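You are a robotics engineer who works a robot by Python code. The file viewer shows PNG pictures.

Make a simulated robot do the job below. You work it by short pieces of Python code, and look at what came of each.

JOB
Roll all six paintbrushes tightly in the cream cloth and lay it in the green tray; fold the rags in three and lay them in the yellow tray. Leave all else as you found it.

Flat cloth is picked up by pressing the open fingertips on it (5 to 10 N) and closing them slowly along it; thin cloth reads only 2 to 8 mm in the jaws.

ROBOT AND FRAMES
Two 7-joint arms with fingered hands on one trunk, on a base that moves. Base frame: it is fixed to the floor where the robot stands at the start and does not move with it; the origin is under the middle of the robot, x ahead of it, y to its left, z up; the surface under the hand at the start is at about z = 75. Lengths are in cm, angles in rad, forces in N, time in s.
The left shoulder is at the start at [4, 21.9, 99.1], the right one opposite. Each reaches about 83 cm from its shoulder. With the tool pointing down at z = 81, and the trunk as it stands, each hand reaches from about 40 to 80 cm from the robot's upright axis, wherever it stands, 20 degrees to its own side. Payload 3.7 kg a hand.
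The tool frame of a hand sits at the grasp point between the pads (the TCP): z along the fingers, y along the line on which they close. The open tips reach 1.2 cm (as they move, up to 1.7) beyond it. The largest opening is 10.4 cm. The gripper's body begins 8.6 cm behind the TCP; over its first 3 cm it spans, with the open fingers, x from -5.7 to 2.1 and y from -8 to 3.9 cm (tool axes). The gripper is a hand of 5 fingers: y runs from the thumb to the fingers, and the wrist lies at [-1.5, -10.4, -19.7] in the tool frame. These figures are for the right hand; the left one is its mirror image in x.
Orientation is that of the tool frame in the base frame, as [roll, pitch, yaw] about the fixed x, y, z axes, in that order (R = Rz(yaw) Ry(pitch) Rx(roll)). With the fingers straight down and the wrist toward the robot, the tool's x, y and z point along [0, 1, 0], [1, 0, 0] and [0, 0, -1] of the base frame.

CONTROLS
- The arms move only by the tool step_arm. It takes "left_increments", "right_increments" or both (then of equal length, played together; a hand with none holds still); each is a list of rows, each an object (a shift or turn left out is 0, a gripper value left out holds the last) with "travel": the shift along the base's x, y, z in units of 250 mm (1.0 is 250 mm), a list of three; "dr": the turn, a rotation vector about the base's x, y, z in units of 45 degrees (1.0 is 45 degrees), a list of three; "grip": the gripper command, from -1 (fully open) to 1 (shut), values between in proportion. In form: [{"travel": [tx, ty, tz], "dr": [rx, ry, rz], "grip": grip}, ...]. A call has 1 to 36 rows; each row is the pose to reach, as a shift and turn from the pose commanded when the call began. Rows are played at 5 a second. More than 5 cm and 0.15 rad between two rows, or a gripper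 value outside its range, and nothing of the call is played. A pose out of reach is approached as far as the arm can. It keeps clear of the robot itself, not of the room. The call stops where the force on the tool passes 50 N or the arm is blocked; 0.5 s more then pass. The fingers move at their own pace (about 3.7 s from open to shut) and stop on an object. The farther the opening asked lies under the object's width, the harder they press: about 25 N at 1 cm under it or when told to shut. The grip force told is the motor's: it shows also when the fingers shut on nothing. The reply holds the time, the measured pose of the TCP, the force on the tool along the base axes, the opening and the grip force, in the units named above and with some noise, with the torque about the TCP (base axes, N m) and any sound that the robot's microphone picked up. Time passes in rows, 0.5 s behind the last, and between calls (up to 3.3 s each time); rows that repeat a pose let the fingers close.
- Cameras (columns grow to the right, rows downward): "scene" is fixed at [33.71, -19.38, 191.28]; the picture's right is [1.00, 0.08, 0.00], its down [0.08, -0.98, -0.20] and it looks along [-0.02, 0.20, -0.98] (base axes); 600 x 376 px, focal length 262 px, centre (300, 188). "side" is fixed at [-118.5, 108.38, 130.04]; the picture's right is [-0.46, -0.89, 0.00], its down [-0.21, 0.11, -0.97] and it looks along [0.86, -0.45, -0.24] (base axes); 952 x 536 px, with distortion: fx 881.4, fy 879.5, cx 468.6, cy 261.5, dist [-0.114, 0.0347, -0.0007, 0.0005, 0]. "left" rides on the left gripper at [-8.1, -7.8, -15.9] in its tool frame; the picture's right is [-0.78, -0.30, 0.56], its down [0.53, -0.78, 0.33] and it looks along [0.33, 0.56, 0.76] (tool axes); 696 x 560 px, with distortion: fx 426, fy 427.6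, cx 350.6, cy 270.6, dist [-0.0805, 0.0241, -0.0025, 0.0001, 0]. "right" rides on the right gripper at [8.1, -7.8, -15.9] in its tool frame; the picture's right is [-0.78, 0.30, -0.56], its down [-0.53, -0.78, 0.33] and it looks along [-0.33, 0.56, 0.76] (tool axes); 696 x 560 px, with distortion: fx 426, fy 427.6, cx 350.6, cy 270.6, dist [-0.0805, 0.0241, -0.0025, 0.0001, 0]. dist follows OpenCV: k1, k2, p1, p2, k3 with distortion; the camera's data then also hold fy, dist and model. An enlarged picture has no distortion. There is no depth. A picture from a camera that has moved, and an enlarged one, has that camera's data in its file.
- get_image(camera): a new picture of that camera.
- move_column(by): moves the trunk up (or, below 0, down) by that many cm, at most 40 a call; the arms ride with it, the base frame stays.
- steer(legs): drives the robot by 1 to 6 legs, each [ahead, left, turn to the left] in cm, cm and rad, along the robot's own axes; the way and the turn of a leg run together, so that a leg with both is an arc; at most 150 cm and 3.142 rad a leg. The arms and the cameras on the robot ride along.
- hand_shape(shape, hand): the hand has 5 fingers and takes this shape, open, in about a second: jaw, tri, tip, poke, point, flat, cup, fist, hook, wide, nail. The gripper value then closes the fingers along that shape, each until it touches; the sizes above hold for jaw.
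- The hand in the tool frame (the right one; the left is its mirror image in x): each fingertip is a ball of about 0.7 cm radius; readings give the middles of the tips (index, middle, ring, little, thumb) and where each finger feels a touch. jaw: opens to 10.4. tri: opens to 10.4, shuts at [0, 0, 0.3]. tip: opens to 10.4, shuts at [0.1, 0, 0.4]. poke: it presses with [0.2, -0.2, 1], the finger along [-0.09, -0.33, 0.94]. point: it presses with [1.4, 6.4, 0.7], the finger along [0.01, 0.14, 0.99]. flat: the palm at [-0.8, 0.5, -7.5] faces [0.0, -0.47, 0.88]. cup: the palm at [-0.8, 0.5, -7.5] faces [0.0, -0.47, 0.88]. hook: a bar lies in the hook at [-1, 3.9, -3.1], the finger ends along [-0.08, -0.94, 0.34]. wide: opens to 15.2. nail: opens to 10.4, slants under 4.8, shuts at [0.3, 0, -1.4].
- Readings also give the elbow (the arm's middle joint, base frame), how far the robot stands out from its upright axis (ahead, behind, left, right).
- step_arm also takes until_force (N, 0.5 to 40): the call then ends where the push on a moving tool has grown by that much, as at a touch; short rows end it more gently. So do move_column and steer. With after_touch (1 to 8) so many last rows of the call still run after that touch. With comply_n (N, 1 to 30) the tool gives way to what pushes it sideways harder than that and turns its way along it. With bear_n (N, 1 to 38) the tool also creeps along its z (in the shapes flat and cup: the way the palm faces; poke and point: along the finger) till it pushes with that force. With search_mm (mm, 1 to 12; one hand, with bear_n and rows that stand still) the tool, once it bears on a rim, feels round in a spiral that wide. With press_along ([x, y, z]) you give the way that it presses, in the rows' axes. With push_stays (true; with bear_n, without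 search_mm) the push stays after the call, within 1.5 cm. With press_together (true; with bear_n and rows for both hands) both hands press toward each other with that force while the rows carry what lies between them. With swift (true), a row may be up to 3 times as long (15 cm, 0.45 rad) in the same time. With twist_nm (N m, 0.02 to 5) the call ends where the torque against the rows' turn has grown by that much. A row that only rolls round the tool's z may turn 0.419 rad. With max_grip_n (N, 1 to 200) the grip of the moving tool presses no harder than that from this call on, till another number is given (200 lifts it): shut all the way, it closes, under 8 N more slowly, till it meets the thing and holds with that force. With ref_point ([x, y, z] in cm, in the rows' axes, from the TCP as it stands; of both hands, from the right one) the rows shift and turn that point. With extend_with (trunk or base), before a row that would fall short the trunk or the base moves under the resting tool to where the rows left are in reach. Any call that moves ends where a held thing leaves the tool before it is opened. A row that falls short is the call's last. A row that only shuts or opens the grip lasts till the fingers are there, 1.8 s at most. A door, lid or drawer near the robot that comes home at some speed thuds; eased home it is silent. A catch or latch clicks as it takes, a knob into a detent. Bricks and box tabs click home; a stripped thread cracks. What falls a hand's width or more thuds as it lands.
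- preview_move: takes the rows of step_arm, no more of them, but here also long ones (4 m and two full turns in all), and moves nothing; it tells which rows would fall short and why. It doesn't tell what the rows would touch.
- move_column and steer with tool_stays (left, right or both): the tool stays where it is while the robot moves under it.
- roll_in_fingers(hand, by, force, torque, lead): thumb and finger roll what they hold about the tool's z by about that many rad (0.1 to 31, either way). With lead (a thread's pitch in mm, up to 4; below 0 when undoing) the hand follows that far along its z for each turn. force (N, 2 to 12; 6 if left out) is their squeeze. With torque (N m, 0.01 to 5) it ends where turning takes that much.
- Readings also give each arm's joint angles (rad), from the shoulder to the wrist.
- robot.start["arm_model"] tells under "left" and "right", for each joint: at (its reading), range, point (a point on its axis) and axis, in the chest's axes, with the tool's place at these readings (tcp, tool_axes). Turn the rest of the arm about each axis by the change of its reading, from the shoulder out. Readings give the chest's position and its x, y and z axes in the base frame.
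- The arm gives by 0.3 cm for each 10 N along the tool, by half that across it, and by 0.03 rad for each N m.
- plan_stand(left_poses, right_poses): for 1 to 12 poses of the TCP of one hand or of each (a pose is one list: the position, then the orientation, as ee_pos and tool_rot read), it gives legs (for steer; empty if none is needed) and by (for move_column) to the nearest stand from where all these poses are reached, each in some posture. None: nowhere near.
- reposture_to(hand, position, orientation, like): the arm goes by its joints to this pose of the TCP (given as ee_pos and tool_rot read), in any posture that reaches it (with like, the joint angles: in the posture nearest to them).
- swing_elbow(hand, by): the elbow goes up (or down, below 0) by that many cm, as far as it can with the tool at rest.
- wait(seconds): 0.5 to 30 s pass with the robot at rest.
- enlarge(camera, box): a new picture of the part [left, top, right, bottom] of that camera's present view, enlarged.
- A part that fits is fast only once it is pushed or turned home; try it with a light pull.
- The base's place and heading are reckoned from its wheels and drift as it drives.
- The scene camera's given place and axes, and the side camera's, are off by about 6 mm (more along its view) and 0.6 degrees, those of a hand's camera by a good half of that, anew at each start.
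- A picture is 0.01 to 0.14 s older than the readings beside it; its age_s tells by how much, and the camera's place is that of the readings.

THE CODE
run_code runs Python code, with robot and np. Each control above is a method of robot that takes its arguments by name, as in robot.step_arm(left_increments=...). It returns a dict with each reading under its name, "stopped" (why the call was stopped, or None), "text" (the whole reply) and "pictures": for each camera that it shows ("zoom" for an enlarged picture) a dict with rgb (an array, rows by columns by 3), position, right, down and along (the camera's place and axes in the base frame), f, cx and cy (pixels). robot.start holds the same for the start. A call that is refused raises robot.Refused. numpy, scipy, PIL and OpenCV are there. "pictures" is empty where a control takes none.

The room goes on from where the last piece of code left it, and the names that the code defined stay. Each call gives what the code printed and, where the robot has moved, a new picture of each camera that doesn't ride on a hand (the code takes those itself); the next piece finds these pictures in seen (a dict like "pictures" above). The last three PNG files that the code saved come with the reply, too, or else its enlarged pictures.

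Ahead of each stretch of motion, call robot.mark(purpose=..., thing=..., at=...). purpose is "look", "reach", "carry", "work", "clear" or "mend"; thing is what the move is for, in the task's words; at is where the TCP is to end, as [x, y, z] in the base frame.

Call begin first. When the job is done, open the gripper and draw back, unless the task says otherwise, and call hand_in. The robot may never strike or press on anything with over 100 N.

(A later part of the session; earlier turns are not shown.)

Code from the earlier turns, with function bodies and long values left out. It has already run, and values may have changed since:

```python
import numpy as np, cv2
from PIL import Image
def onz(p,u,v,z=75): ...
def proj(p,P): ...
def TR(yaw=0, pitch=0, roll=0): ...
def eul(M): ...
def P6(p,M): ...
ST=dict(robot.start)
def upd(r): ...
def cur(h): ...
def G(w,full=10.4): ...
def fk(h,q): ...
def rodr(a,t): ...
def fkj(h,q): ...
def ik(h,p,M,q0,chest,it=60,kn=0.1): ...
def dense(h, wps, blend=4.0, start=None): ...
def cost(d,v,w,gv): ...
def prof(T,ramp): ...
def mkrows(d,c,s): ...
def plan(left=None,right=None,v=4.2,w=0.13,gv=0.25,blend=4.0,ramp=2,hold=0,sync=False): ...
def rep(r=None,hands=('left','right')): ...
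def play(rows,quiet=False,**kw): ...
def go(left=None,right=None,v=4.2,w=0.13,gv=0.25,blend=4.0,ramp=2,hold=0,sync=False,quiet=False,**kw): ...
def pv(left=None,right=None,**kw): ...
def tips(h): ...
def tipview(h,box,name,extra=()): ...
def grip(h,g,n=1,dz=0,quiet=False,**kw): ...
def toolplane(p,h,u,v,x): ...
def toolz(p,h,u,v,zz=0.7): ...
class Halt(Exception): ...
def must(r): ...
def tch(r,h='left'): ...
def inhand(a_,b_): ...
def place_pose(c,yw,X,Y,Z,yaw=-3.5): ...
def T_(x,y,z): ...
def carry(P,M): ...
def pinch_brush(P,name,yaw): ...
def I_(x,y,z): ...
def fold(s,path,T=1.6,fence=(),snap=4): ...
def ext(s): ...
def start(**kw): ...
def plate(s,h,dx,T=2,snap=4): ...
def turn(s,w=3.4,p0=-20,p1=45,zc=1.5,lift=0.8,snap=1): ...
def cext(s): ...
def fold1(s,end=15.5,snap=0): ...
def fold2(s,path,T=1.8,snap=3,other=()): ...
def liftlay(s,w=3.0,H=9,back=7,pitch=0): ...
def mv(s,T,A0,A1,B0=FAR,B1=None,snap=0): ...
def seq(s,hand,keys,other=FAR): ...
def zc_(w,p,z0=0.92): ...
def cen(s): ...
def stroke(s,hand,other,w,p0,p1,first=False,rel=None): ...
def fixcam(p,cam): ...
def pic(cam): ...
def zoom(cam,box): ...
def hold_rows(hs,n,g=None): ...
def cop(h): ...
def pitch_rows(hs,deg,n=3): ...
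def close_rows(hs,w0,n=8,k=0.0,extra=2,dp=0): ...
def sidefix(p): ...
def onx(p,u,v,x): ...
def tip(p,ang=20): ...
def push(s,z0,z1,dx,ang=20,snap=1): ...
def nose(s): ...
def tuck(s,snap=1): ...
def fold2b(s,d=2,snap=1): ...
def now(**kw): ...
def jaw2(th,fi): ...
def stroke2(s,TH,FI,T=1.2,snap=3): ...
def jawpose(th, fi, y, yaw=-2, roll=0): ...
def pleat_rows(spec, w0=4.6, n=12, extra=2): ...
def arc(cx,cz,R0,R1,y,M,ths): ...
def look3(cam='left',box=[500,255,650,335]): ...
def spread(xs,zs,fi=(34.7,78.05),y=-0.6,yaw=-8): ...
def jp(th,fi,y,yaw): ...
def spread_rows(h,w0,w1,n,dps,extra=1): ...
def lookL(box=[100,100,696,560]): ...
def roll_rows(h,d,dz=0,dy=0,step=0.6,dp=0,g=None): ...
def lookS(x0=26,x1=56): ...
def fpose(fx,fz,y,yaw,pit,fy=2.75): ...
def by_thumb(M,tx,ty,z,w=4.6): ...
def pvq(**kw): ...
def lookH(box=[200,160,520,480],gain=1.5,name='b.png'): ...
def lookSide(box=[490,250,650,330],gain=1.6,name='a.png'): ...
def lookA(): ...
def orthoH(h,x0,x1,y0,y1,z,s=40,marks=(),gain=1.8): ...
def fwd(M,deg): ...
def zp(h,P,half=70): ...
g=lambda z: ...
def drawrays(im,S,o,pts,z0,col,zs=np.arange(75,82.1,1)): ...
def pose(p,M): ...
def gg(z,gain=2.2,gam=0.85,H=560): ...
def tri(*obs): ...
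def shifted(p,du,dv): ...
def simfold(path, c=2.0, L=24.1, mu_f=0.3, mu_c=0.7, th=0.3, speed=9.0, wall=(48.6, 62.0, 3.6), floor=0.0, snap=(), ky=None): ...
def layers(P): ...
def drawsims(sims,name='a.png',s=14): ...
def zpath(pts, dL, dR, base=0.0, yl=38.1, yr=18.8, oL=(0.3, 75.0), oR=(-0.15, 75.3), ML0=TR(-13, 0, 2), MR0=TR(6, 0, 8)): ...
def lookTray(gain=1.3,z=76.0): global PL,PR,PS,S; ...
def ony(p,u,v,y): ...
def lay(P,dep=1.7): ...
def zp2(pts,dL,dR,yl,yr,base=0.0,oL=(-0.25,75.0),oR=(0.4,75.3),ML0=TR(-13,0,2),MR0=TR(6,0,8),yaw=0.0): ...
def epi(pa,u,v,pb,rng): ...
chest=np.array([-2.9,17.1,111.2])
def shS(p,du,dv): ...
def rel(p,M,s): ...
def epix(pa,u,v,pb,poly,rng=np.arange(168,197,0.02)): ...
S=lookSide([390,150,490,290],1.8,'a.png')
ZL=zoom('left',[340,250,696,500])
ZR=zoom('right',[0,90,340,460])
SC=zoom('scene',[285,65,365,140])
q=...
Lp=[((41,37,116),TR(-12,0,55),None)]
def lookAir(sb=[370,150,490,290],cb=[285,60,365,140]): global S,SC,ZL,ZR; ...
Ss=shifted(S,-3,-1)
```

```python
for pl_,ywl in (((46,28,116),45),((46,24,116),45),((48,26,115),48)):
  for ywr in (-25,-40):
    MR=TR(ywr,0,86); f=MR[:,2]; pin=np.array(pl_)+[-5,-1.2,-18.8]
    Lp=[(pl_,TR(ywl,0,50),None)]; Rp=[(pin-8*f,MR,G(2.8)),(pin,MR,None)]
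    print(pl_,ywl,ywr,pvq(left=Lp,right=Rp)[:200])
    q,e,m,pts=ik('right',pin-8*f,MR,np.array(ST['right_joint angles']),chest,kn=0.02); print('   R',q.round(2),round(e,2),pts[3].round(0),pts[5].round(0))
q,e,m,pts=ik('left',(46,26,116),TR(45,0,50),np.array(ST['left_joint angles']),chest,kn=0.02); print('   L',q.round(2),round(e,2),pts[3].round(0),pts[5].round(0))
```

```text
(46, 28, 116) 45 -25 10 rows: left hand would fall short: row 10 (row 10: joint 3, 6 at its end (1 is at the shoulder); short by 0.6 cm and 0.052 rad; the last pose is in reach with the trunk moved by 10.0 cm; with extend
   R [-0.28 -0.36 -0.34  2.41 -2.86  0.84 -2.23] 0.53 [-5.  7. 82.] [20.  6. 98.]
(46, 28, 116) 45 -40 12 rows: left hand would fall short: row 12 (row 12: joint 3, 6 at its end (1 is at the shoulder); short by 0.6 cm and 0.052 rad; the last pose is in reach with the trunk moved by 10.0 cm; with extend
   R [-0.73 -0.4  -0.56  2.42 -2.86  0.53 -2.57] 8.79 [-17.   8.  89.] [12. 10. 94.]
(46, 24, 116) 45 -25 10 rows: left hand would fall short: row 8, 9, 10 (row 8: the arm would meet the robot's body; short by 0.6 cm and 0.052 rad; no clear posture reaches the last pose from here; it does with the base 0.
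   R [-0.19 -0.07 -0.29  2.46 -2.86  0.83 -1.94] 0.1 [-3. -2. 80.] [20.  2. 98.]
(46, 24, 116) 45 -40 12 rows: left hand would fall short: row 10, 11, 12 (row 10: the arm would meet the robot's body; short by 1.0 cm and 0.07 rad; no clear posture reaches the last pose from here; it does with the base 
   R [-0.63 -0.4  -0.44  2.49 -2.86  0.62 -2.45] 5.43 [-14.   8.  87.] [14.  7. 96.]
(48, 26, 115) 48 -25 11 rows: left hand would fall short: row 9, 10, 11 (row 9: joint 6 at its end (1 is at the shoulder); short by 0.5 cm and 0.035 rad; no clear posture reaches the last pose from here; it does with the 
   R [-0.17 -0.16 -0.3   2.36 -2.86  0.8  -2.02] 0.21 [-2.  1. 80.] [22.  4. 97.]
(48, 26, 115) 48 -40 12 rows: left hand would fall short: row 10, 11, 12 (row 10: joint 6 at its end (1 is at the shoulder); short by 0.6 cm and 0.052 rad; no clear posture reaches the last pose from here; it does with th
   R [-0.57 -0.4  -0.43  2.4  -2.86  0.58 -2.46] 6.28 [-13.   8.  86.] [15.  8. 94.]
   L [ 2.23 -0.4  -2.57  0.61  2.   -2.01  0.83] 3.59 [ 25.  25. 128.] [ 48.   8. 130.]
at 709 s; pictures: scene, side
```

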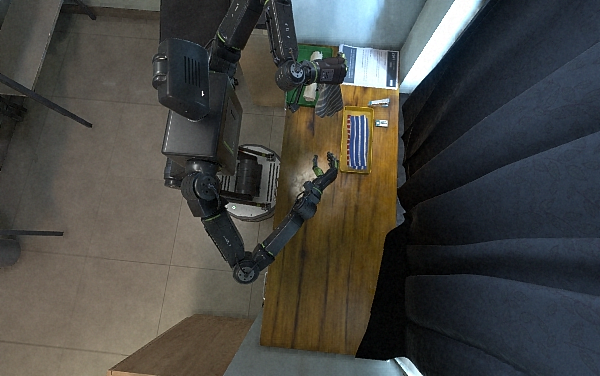

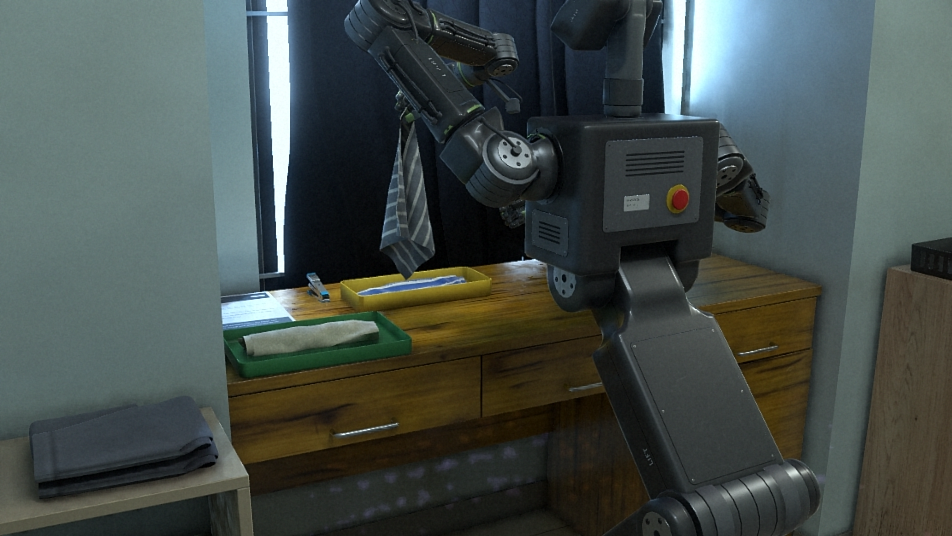

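```python
for p in ((37,33,116),(34,30,114)):
  for yw,rl in ((-125,20),(-140,30),(-150,40),(-170,40),(-170,55),(-190,50)):
    Lp=[((39,36,116),TR(yw*0.33-8,0,(55*2+rl)/3-8),None),((38,35,116),TR(yw*0.66-4,0,(55+2*rl)/3-8),None),(p,TR(yw,0,rl),None)]
    q=np.array(ST['left_joint angles'])
    for pp,MM,_ in Lp: q,e,m,pts=ik('left',pp,MM,q,chest,kn=0.02)
    print(p,yw,rl,pvq(left=Lp)[:120]); print('     ',q.round(2),round(e,2),pts[3].round(0),pts[5].round(0))
```

```text
(37, 33, 116) -125 20 19 rows: every row is in reach
      [ 1.69  0.81 -0.92  1.63  2.26 -1.74 -1.14] 0.0 [ 24.  61. 115.] [ 39.  45. 135.]
(37, 33, 116) -140 30 20 rows: every row is in reach
      [ 1.61  0.81 -0.83  1.61  2.32 -1.77 -1.44] 0.0 [ 24.  61. 114.] [ 39.  46. 134.]
(37, 33, 116) -150 40 21 rows: every row is in reach
      [ 1.5   0.81 -0.72  1.6   2.37 -1.79 -1.66] 0.0 [ 24.  61. 111.] [ 40.  48. 132.]
(37, 33, 116) -170 40 24 rows: every row is in reach
      [ 1.58  0.69 -0.84  1.39  2.49 -2.01 -1.93] 0.26 [ 26.  58. 113.] [ 45.  46. 132.]
(37, 33, 116) -170 55 24 rows: every row is in reach
      [ 1.35  0.69 -0.55  1.46  2.47 -1.95 -1.99] 0.0 [ 26.  58. 108.] [ 45.  50. 129.]
(37, 33, 116) -190 50 27 rows: left hand would fall short: row 27 (row 27: joint 5, 6 at its end (1 is at the shoulder); short by 0.1 cm and 0
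      [ 1.76  0.68 -1.25  1.2   2.76 -2.01 -2.43] 3.66 [ 26.  57. 117.] [ 50.  45. 130.]
(34, 30, 114) -125 20 19 rows: every row is in reach
      [ 1.65  0.82 -0.91  1.81  2.25 -1.63 -1.04] 0.0 [ 24.  61. 114.] [ 36.  42. 133.]
(34, 30, 114) -140 30 20 rows: every row is in reach
      [ 1.55  0.82 -0.81  1.8   2.31 -1.66 -1.35] 0.0 [ 24.  61. 112.] [ 36.  43. 132.]
(34, 30, 114) -150 40 21 rows: every row is in reach
      [ 1.43  0.83 -0.7   1.79  2.36 -1.66 -1.58] 0.0 [ 24.  61. 110.] [ 37.  45. 130.]
(34, 30, 114) -170 40 24 rows: every row is in reach
      [ 1.46  0.68 -0.74  1.6   2.46 -1.91 -1.81] 0.0 [ 27.  58. 110.] [ 42.  43. 130.]
(34, 30, 114) -170 55 24 rows: every row is in reach
      [ 1.26  0.71 -0.53  1.66  2.46 -1.82 -1.94] 0.0 [ 25.  59. 105.] [ 42.  47. 127.]
(34, 30, 114) -190 50 27 rows: every row is in reach
      [ 1.52  0.65 -0.91  1.43  2.64 -2.01 -2.21] 0.99 [ 27.  57. 111.] [ 47.  42. 128.]
at 709 s; pictures: scene, side
```

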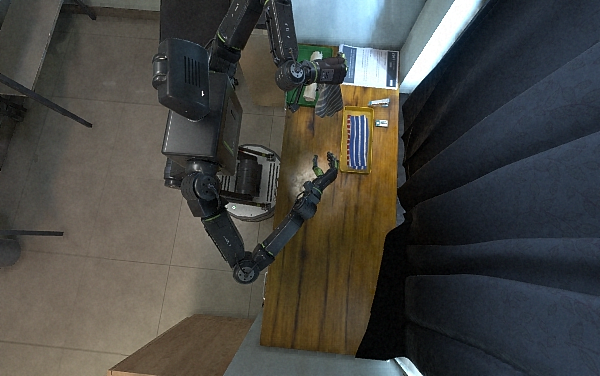

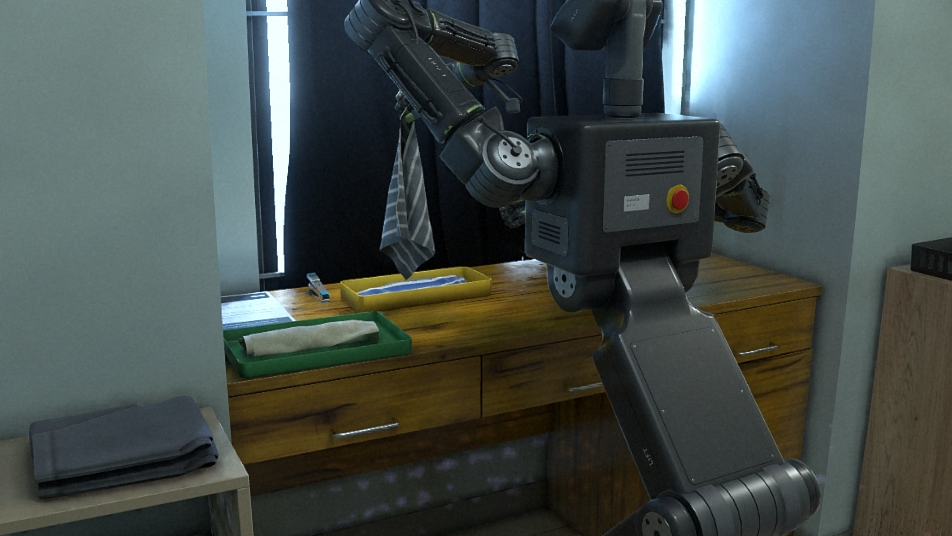

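```python
Lp=[((39.5,36,116),TR(-55,0,36),None),((37.5,33.5,116),TR(-102,0,30),None),((36,31,116),TR(-150,0,30),None)]
Rp=[((44.5,17,97),TR(30,0,78),G(3.0)),((46.3,23,98),TR(44,0,84),None)]
s=pvq(left=Lp,right=Rp); print(s)
if 'every row' in s:
    robot.mark(purpose='reach',thing='second corner of the grey rag',at=[40.5,31.5,96.8])
    go(left=Lp,right=Rp,v=3,w=0.125,hold=5)
    lookAir([390,130,510,290],[290,75,365,150])
```

```text
22 rows: every row is in reach
  | left joints allow a turn about the tool's z of: [1.571, -5.061]
  | right joints allow a turn about the tool's z of: [1.745, 0.0]
left t 715.3 p [ 35.98  31.08 115.97] ypr [-150.    -0.2   29.8] F [-0.3, -0.4, 0.1] w 0.0 gf 14.8 q [ 2.    0.85 -1.44  1.58  2.63 -1.64 -1.77] el [ 21.  61. 121.]
right t 715.3 p [46.36 23.02 97.92] ypr [44.  -0.1 83.9] F [0.1, -0.8, -0.5] w 2.93 gf 0.1 q [ 0.95  0.28 -0.8   1.15 -0.96  1.17 -2.97] el [ 27. -13.  95.]
at 716 s; pictures: scene, side, a.png, b.png, c.png
```

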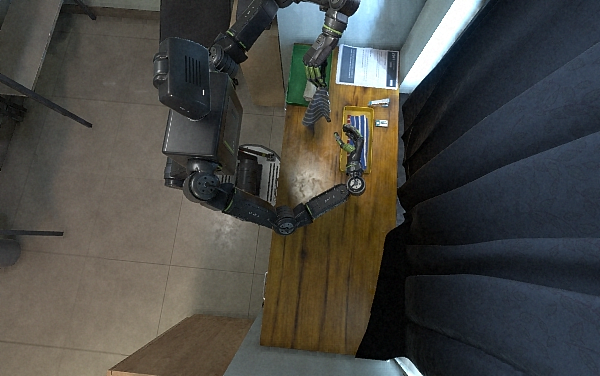

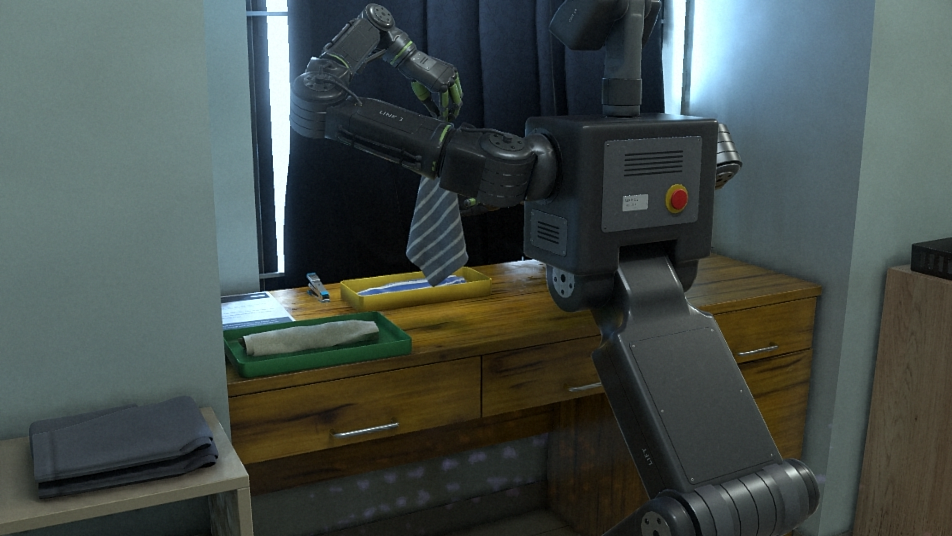

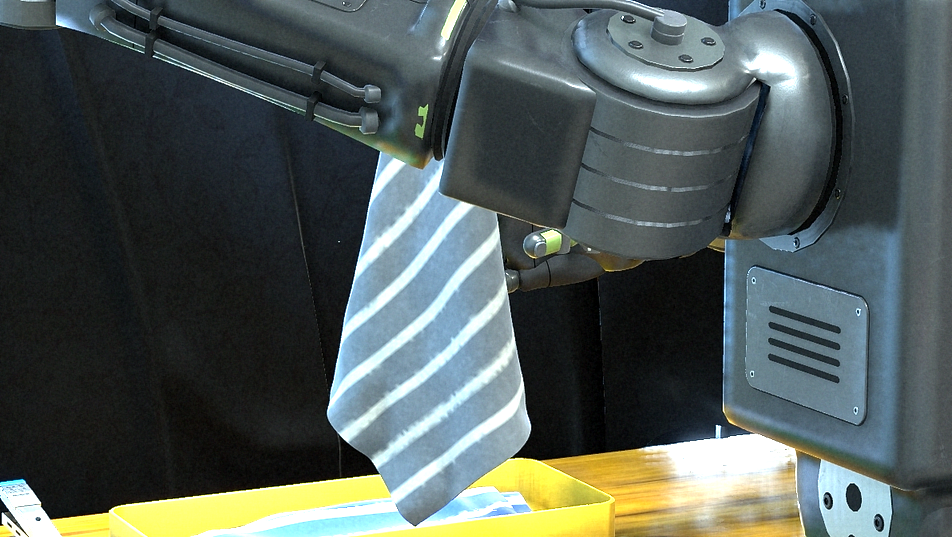

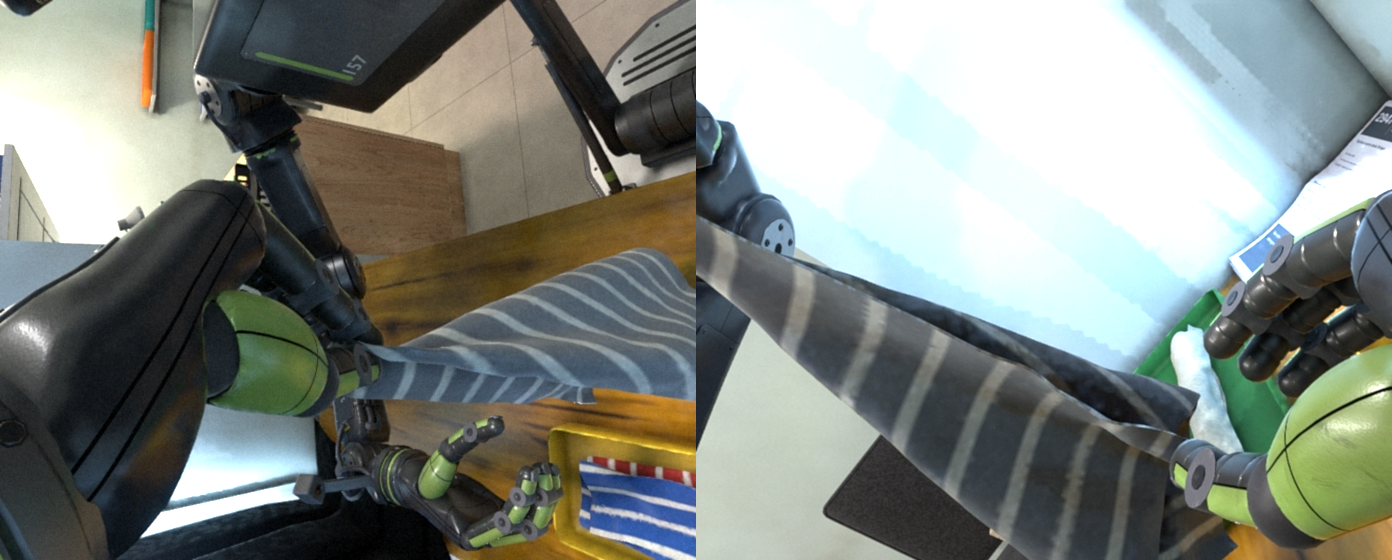

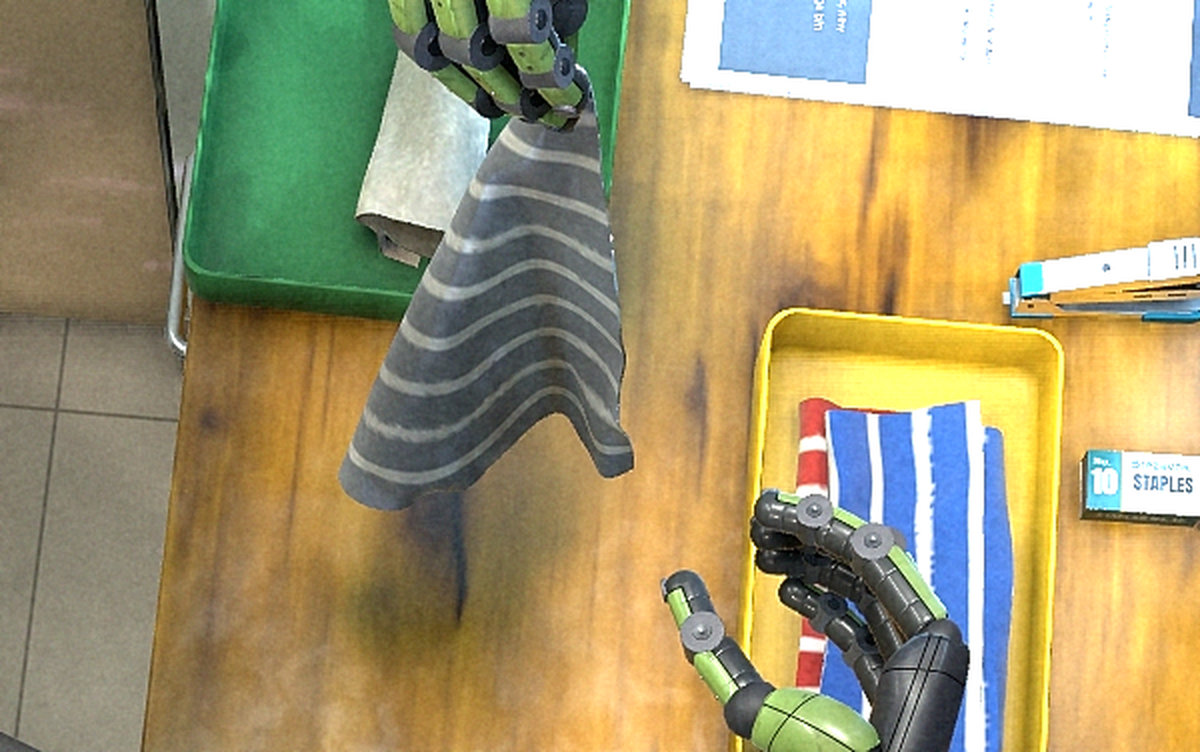

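```python
ZR2=zoom('right',[170,310,400,490]); Image.fromarray(np.clip(np.asarray(ZR2['rgb']).astype(float)*2.0,0,255).astype(np.uint8)).save('b.png')
SC2=zoom('scene',[310,104,340,126]); 
Image.fromarray(np.clip(np.asarray(SC2['rgb']).astype(float)*1.8,0,255).astype(np.uint8)).resize((1200,752),Image.LANCZOS).save('c.png')
ZL2=zoom('left',[470,320,640,450]); Image.fromarray(np.clip(np.asarray(ZL2['rgb']).astype(float)*1.8,0,255).astype(np.uint8)).save('a.png')
```

```text
at 717 s; pictures: b.png, c.png, a.png
```

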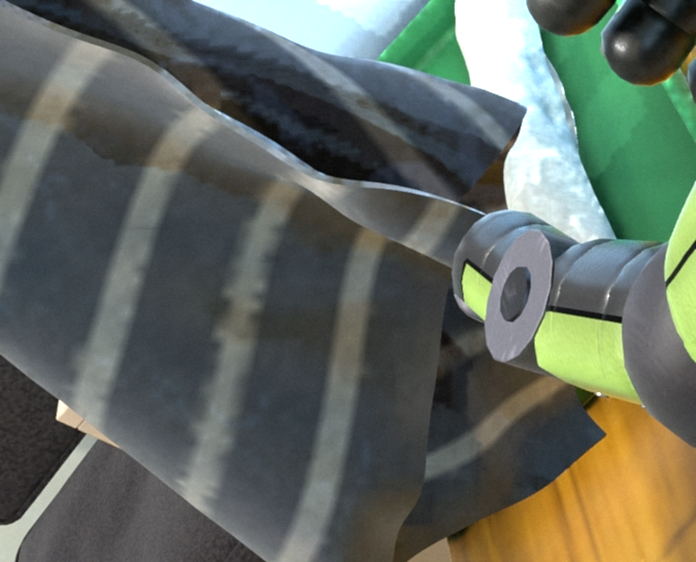

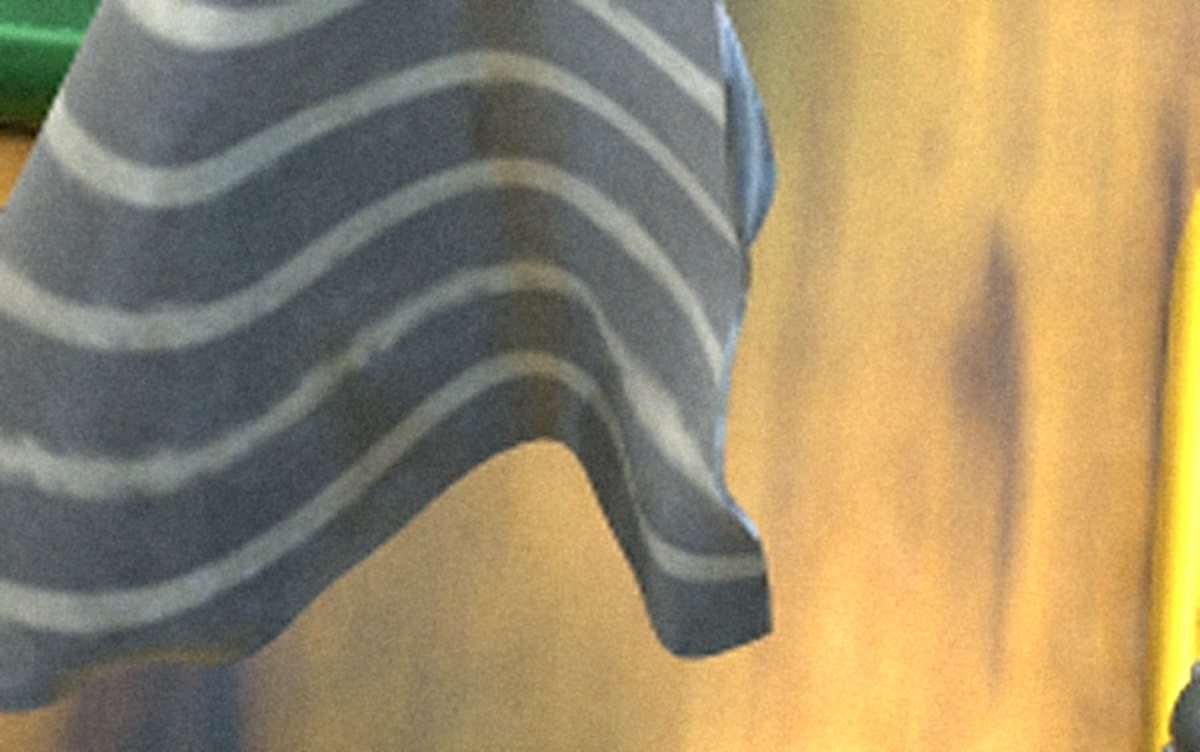

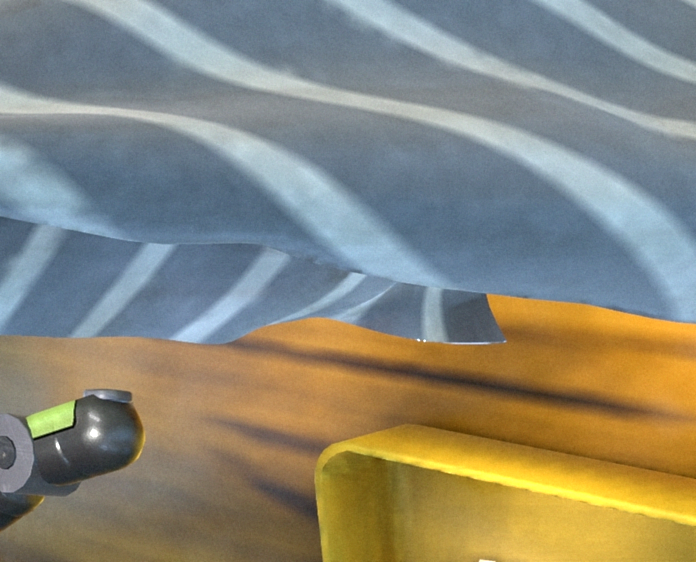

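```python
SCs=shS(SC2,-1.1,-0.3)
for n,a,b in [('s10',(762,565),(447,203)),('s9',(715,490),(295,180)),('s8',(722,380),(205,110)),('s7',(738,245),(95,45)),('s10bend',(660,555),(395,243)),('s10valley',(560,368),(352,300))]:
    print(n,tri((SCs,a[0]/2,a[1]/2),(ZR2,*b)))
print('B',tri((SC2,386,316),(ZL2,506,341)),'s10',tri((SC2,381,282),(ZL2,434,341)))
print(tips('right'))
```

```text
s10 (array([42.23, 27.75, 95.79]), array([0.02, 0.02]))
s9 (array([41.33, 27.11, 98.91]), array([0., 0.]))
s8 (array([ 41.26,  27.57, 100.91]), array([0.12, 0.12]))
s7 (array([ 41.1 ,  28.05, 103.13]), array([0.04, 0.04]))
s10bend (array([40.97, 27.64, 96.11]), array([0.05, 0.05]))
s10valley (array([39.08, 29.89, 95.2 ]), array([0.73, 0.73]))
B (array([42.05, 28.18, 93.23]), array([0.12, 0.12])) s10 (array([41.74, 28.05, 95.34]), array([0.07, 0.07]))
[[47.62 24.87 98.51]
 [47.79 24.73 96.74]
 [48.25 24.41 95.22]
 [49.31 23.57 93.83]
 [44.48 21.64 97.89]]
at 717 s; pictures: none, as the robot has not moved
```

```python
MR=TR(44,0,84); pR=np.array([40.9,27.85,96.55])
Rp=[(pR,MR,None)]; s=pvq(right=Rp); print(s)
if 'every row' in s:
    go(right=Rp,v=1.9,hold=1)
    ZR2=zoom('right',[130,210,410,440]); Image.fromarray(np.clip(np.asarray(ZR2['rgb']).astype(float)*2.0,0,255).astype(np.uint8)).save('b.png')
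    SC2=zoom('scene',[312,104,348,128]); 
    Image.fromarray(np.clip(np.asarray(SC2['rgb']).astype(float)*1.8,0,255).astype(np.uint8)).resize((1200,752),Image.LANCZOS).save('c.png')
```

```text
4 rows: every row is in reach
  | right joints allow a turn about the tool's z of: [2.094, -0.175]
right t 718.4 p [40.81 27.83 96.64] ypr [44.1  0.4 84.2] F [0.0, -0.9, -0.5] w 2.93 gf 0.1 q [ 0.85  0.29 -0.86  1.4  -1.04  0.98 -2.86] el [ 25. -13.  92.]
at 718 s; pictures: scene, side, b.png, c.png
```

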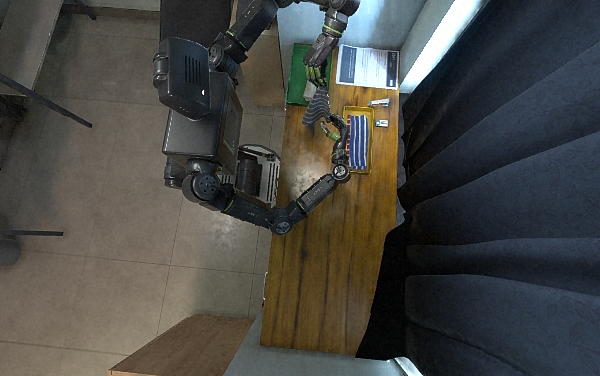

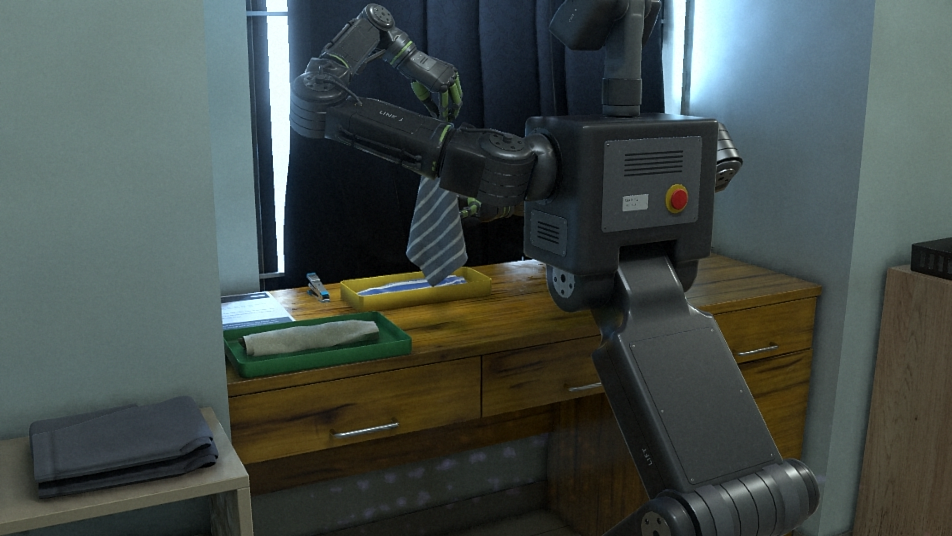

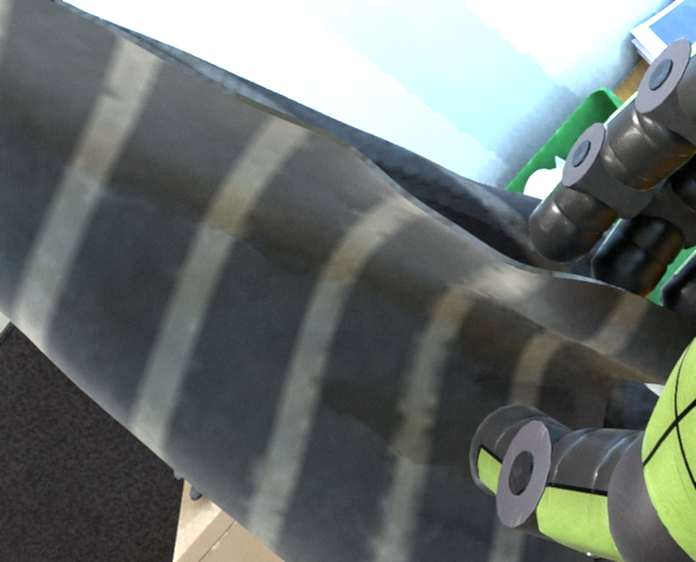

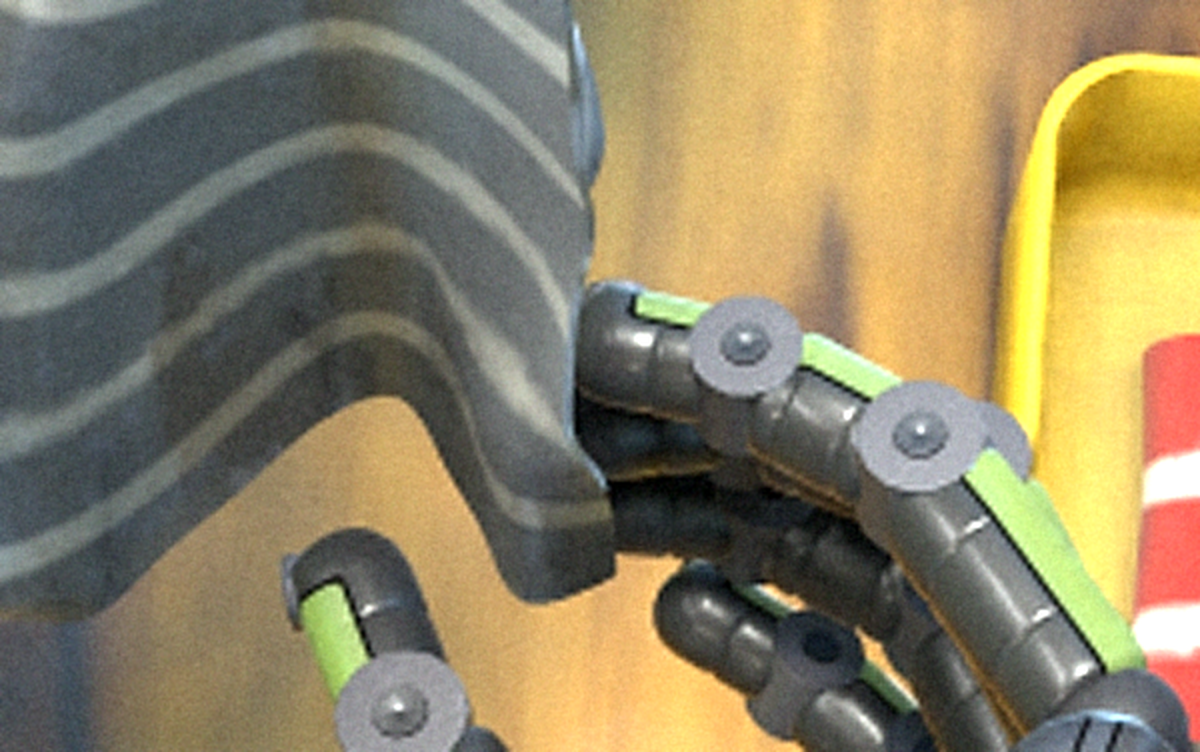

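```python
for p in ((40,10,115),(38,2,114),(42,18,114)):
  for yw,rl in ((0,-60),(0,-75),(20,-70),(40,-70),(60,-65),(-20,-70)):
    Rp=[((41,20,101),TR(35,0,50),None),((41,(20+p[1])/2,108),TR((35+yw)/2,0,-5),None),(p,TR(yw,0,rl),None)]
    q=np.array(ST['right_joint angles'])
    for pp,MM,_ in Rp: q,e,m,pts=ik('right',pp,MM,q,chest,kn=0.02)
    print(p,yw,rl,pvq(right=Rp)[:130]); print('     ',q.round(2),round(e,2),pts[3].round(0),pts[5].round(0))
```

```text
(40, 10, 115) 0 -60 23 rows: every row is in reach
      [ 2.47 -0.09 -2.    1.62 -1.55  1.91 -2.19] 0.0 [ 21.  -0. 135.] [ 30.  26. 126.]
(40, 10, 115) 0 -75 25 rows: right hand would fall short: row 24, 25 (row 24: the arm would meet the other arm; short by 0.8 cm and 0.122 rad; the las
      [ 2.47 -0.23 -2.1   1.6  -1.6   1.97 -2.29] 0.0 [ 21.   4. 134.] [ 30.  29. 122.]
(40, 10, 115) 20 -70 23 rows: every row is in reach
      [ 2.53 -0.03 -1.98  1.92 -1.75  1.78 -2.28] 0.0 [ 20.  -2. 137.] [ 24.  23. 123.]
(40, 10, 115) 40 -70 23 rows: every row is in reach
      [ 2.52  0.19 -1.9   2.18 -1.98  1.63 -2.36] 0.0 [ 20.  -9. 136.] [ 20.  17. 123.]
(40, 10, 115) 60 -65 23 rows: every row is in reach
      [ 2.38  0.51 -1.75  2.35 -2.14  1.41 -2.63] 0.0 [ 21. -19. 132.] [ 20.  10. 125.]
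(40, 10, 115) -20 -70 25 rows: right hand would fall short: row 21, 22, 23, 24, 25 (row 21: the arm would meet the other arm; short by 0.8 cm and 0.105 
      [ 2.46 -0.38 -2.32  1.27 -1.31  2.01 -2.3 ] 0.1 [ 20.   8. 133.] [ 36.  31. 123.]
(38, 2, 114) 0 -60 23 rows: every row is in reach
      [ 2.52  0.14 -2.03  1.94 -1.59  1.89 -2.11] 0.0 [ 20.  -8. 136.] [ 28.  18. 125.]
(38, 2, 114) 0 -75 25 rows: every row is in reach
      [ 2.53 -0.02 -2.15  1.93 -1.61  1.93 -2.17] 0.0 [ 20.  -3. 137.] [ 28.  21. 121.]
(38, 2, 114) 20 -70 23 rows: every row is in reach
      [ 2.56  0.21 -2.01  2.2  -1.82  1.8  -2.22] 0.0 [ 19. -10. 137.] [ 22.  15. 122.]
(38, 2, 114) 40 -70 23 rows: every row is in reach
      [ 2.5   0.47 -1.9   2.44 -2.07  1.69 -2.4 ] 0.0 [ 19. -18. 134.] [ 18.   9. 122.]
(38, 2, 114) 60 -65 23 rows: right hand would fall short: row 23 (row 23: joint 4 at its end (1 is at the shoulder); short by 0.5 cm and 0.052 rad; th
      [ 2.25  0.86 -1.62  2.51 -2.16  1.45 -2.81] 1.14 [ 18. -28. 125.] [ 19.   2. 124.]
(38, 2, 114) -20 -70 25 rows: every row is in reach
      [ 2.49 -0.11 -2.26  1.64 -1.39  2.01 -2.13] 0.01 [ 21.   0. 135.] [ 34.  23. 122.]
(42, 18, 114) 0 -60 23 rows: right hand would fall short: row 19, 20, 21, 22, 23 (row 19: the arm would meet the other arm; short by 0.6 cm and 0.087 
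      [ 2.36 -0.34 -1.99  1.26 -1.59  1.95 -2.3 ] 0.0 [ 22.   7. 131.] [ 32.  34. 125.]
(42, 18, 114) 0 -75 25 rows: right hand would fall short: row 19, 20, 21, 22, 23, 24, 25 (row 19: the arm would meet the other arm; short by 0.5 cm an
      [ 2.32 -0.4  -2.08  1.21 -1.68  2.01 -2.44] 2.03 [ 23.   9. 130.] [ 33.  35. 122.]
(42, 18, 114) 20 -70 23 rows: right hand would fall short: row 21, 22, 23 (row 21: the arm would meet the other arm; short by 0.4 cm and 0.087 rad; the
      [ 2.45 -0.26 -1.97  1.6  -1.75  1.78 -2.35] 0.0 [ 21.   5. 134.] [ 26.  31. 122.]
(42, 18, 114) 40 -70 23 rows: every row is in reach
      [ 2.48 -0.07 -1.91  1.91 -1.94  1.59 -2.37] 0.0 [ 21.  -1. 136.] [ 22.  25. 122.]
(42, 18, 114) 60 -65 23 rows: every row is in reach
      [ 2.41  0.21 -1.83  2.13 -2.14  1.36 -2.5 ] 0.0 [ 23. -10. 134.] [ 22.  18. 124.]
(42, 18, 114) -20 -70 25 rows: right hand would fall short: row 18, 19, 20, 21, 22, 23, 24, 25 (row 18: the arm would meet the other arm; short by 0.3 c
      [ 2.24 -0.4  -2.31  0.81 -1.45  2.01 -2.47] 8.89 [ 24.   9. 128.] [ 44.  31. 127.]
at 718 s; pictures: scene, side
```

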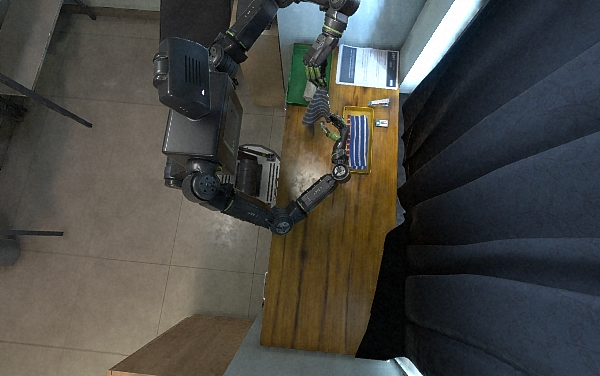

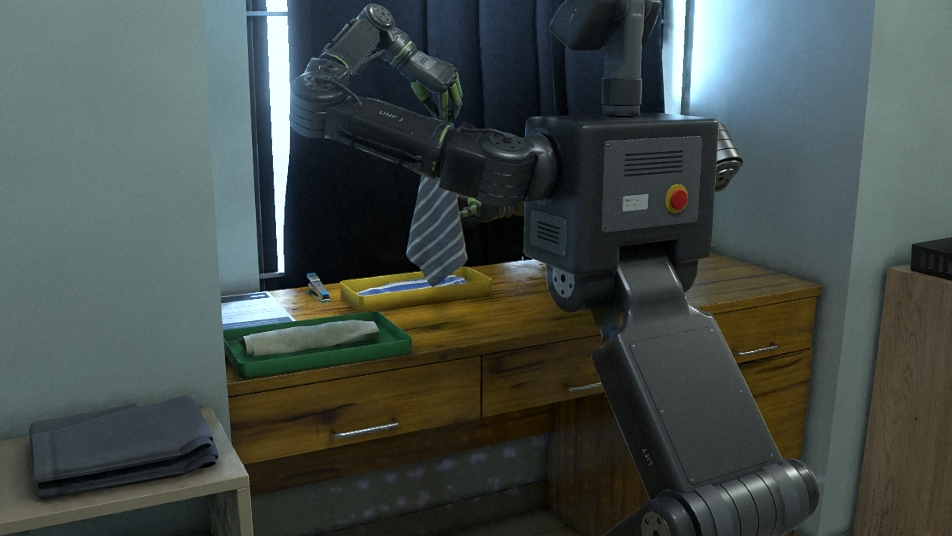

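```python
go(right=[(pR,MR,1.0)],gv=0.25,hold=3,max_grip_n=15)
ZR2=zoom('right',[130,210,410,440]); Image.fromarray(np.clip(np.asarray(ZR2['rgb']).astype(float)*2.0,0,255).astype(np.uint8)).save('b.png')
Lp=[((38,33,111),TR(-105,0,0),None),((40,28,103.5),TR(-58,0,-48),None),((41.5,16,98.5),TR(-28,0,-88),None)]
Rp=[((41,18.5,102),TR(35,0,45),None),((41,12,109),TR(28,0,-8),None),((40,10,115),TR(18,0,-66),None)]
print(pvq(left=Lp,right=Rp))
rows=plan(Lp,Rp,v=3,w=0.12,sync=True)
pl,_=cur('left'); pr,_=cur('right')
print([round(float(np.linalg.norm(pl+25*np.array(a['travel'])-pr-25*np.array(b['travel']))),1) for a,b in zip(rows['left_increments'],rows['right_increments'])])
```

```text
| right joints allow a turn about the tool's z of: [2.094, -0.175]
right t 721.1 p [40.98 27.84 96.5 ] ypr [44.   0.1 83.9] F [-0.1, -1.1, 0.2] w 0.0 gf 14.7 q [ 0.85  0.28 -0.86  1.39 -1.04  0.99 -2.87] el [ 25. -12.  92.]
25 rows: every row is in reach
[20.0, 19.3, 18.4, 17.7, 17.2, 16.8, 16.6, 16.4, 16.3, 16.1, 15.9, 15.7, 15.5, 15.5, 15.5, 15.7, 15.8, 16.0, 16.0, 15.8, 15.6, 15.5, 15.6, 15.8, 16.3, 16.9, 17.4, 17.6]
at 721 s; pictures: scene, side, b.png
```

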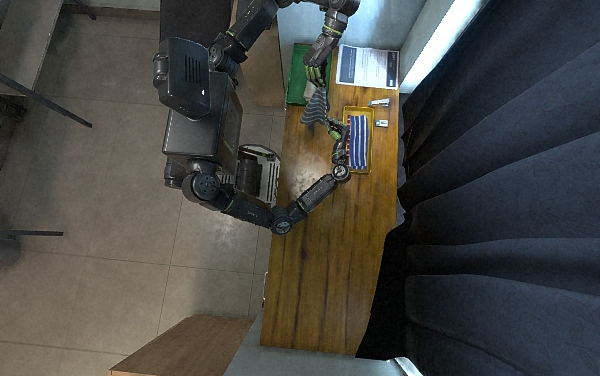

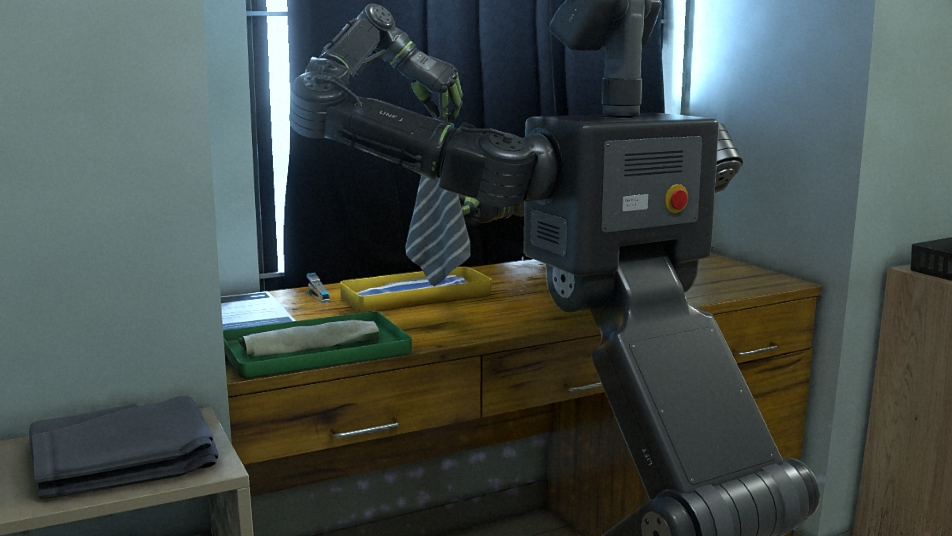

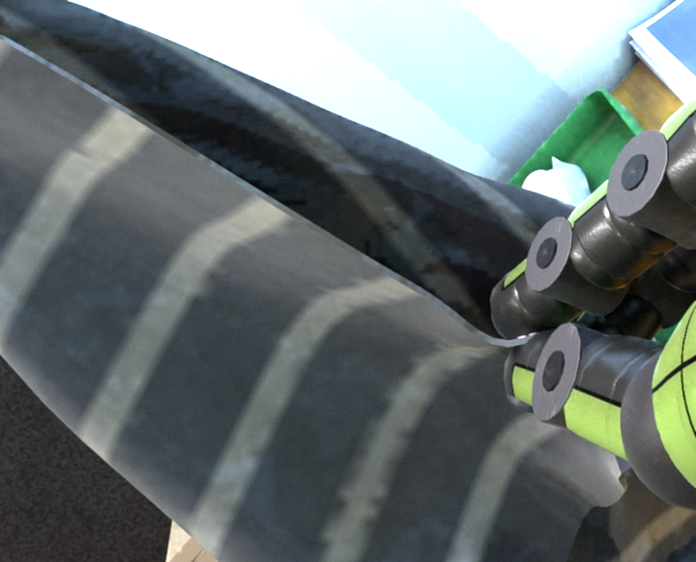

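```python
Lp=[((38,34.5,111),TR(-105,0,0),None),((40,30,103.5),TR(-58,0,-48),None),((41.5,16,98.3),TR(-28,0,-88),None)]
Rp=[((41,18,102),TR(35,0,45),None),((41,11.5,109),TR(28,0,-8),None),((40,10,115),TR(18,0,-66),None)]
s=pvq(left=Lp,right=Rp); print(s)
rows=plan(Lp,Rp,v=3,w=0.12,sync=True)
dd=[round(float(np.linalg.norm(pl+25*np.array(a['travel'])-pr-25*np.array(b['travel']))),1) for a,b in zip(rows['left_increments'],rows['right_increments'])]; print(dd)
if 'every row' in s and max(dd[2:])<19:
    robot.mark(purpose='work',thing='grey rag, opened out and hung from the right hand',at=[40,10,115])
    go(left=Lp,right=Rp,v=3,w=0.12,sync=True,hold=3)
    S=lookSide([430,130,560,290],1.8,'a.png')
    PL=pic('left'); PR=pic('right')
    Image.fromarray(np.clip(np.hstack([PL['rgb'],PR['rgb']]).astype(float)*1.6,0,255).astype(np.uint8)).save('b.png')
    SC=zoom('scene',[285,110,365,190])
    Image.fromarray(np.clip(np.asarray(SC['rgb']).astype(float)*1.6,0,255).astype(np.uint8)).resize((1200,752),Image.LANCZOS).save('c.png')
```

```text
25 rows: every row is in reach
[20.0, 19.4, 18.6, 18.0, 17.7, 17.7, 17.7, 17.8, 17.8, 17.8, 17.8, 17.7, 17.7, 17.7, 17.8, 18.0, 18.1, 18.3, 18.1, 17.7, 17.1, 16.7, 16.5, 16.5, 16.7, 17.1, 17.6, 17.8]
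  | left joints allow a turn about the tool's z of: [1.92, -2.618]
  | right joints allow a turn about the tool's z of: [0.698, -0.524]
left t 727.8 p [41.48 16.01 98.32] ypr [-28.1  -0.2 -87.8] F [0.5, 0.6, -0.6] w 0.0 gf 15.2 q [ 0.88  0.74 -1.06  1.73  2.48 -0.58  0.16] el [21. 59. 96.]
right t 727.8 p [ 39.98  10.04 115.04] ypr [ 18.3   0.5 -66. ] F [0.5, -1.1, 0.3] w 0.0 gf 15.4 q [ 2.51  0.01 -1.94  1.89 -1.73  1.79 -2.28] el [ 20.  -3. 136.]
at 729 s; pictures: scene, side, a.png, b.png, c.png
```

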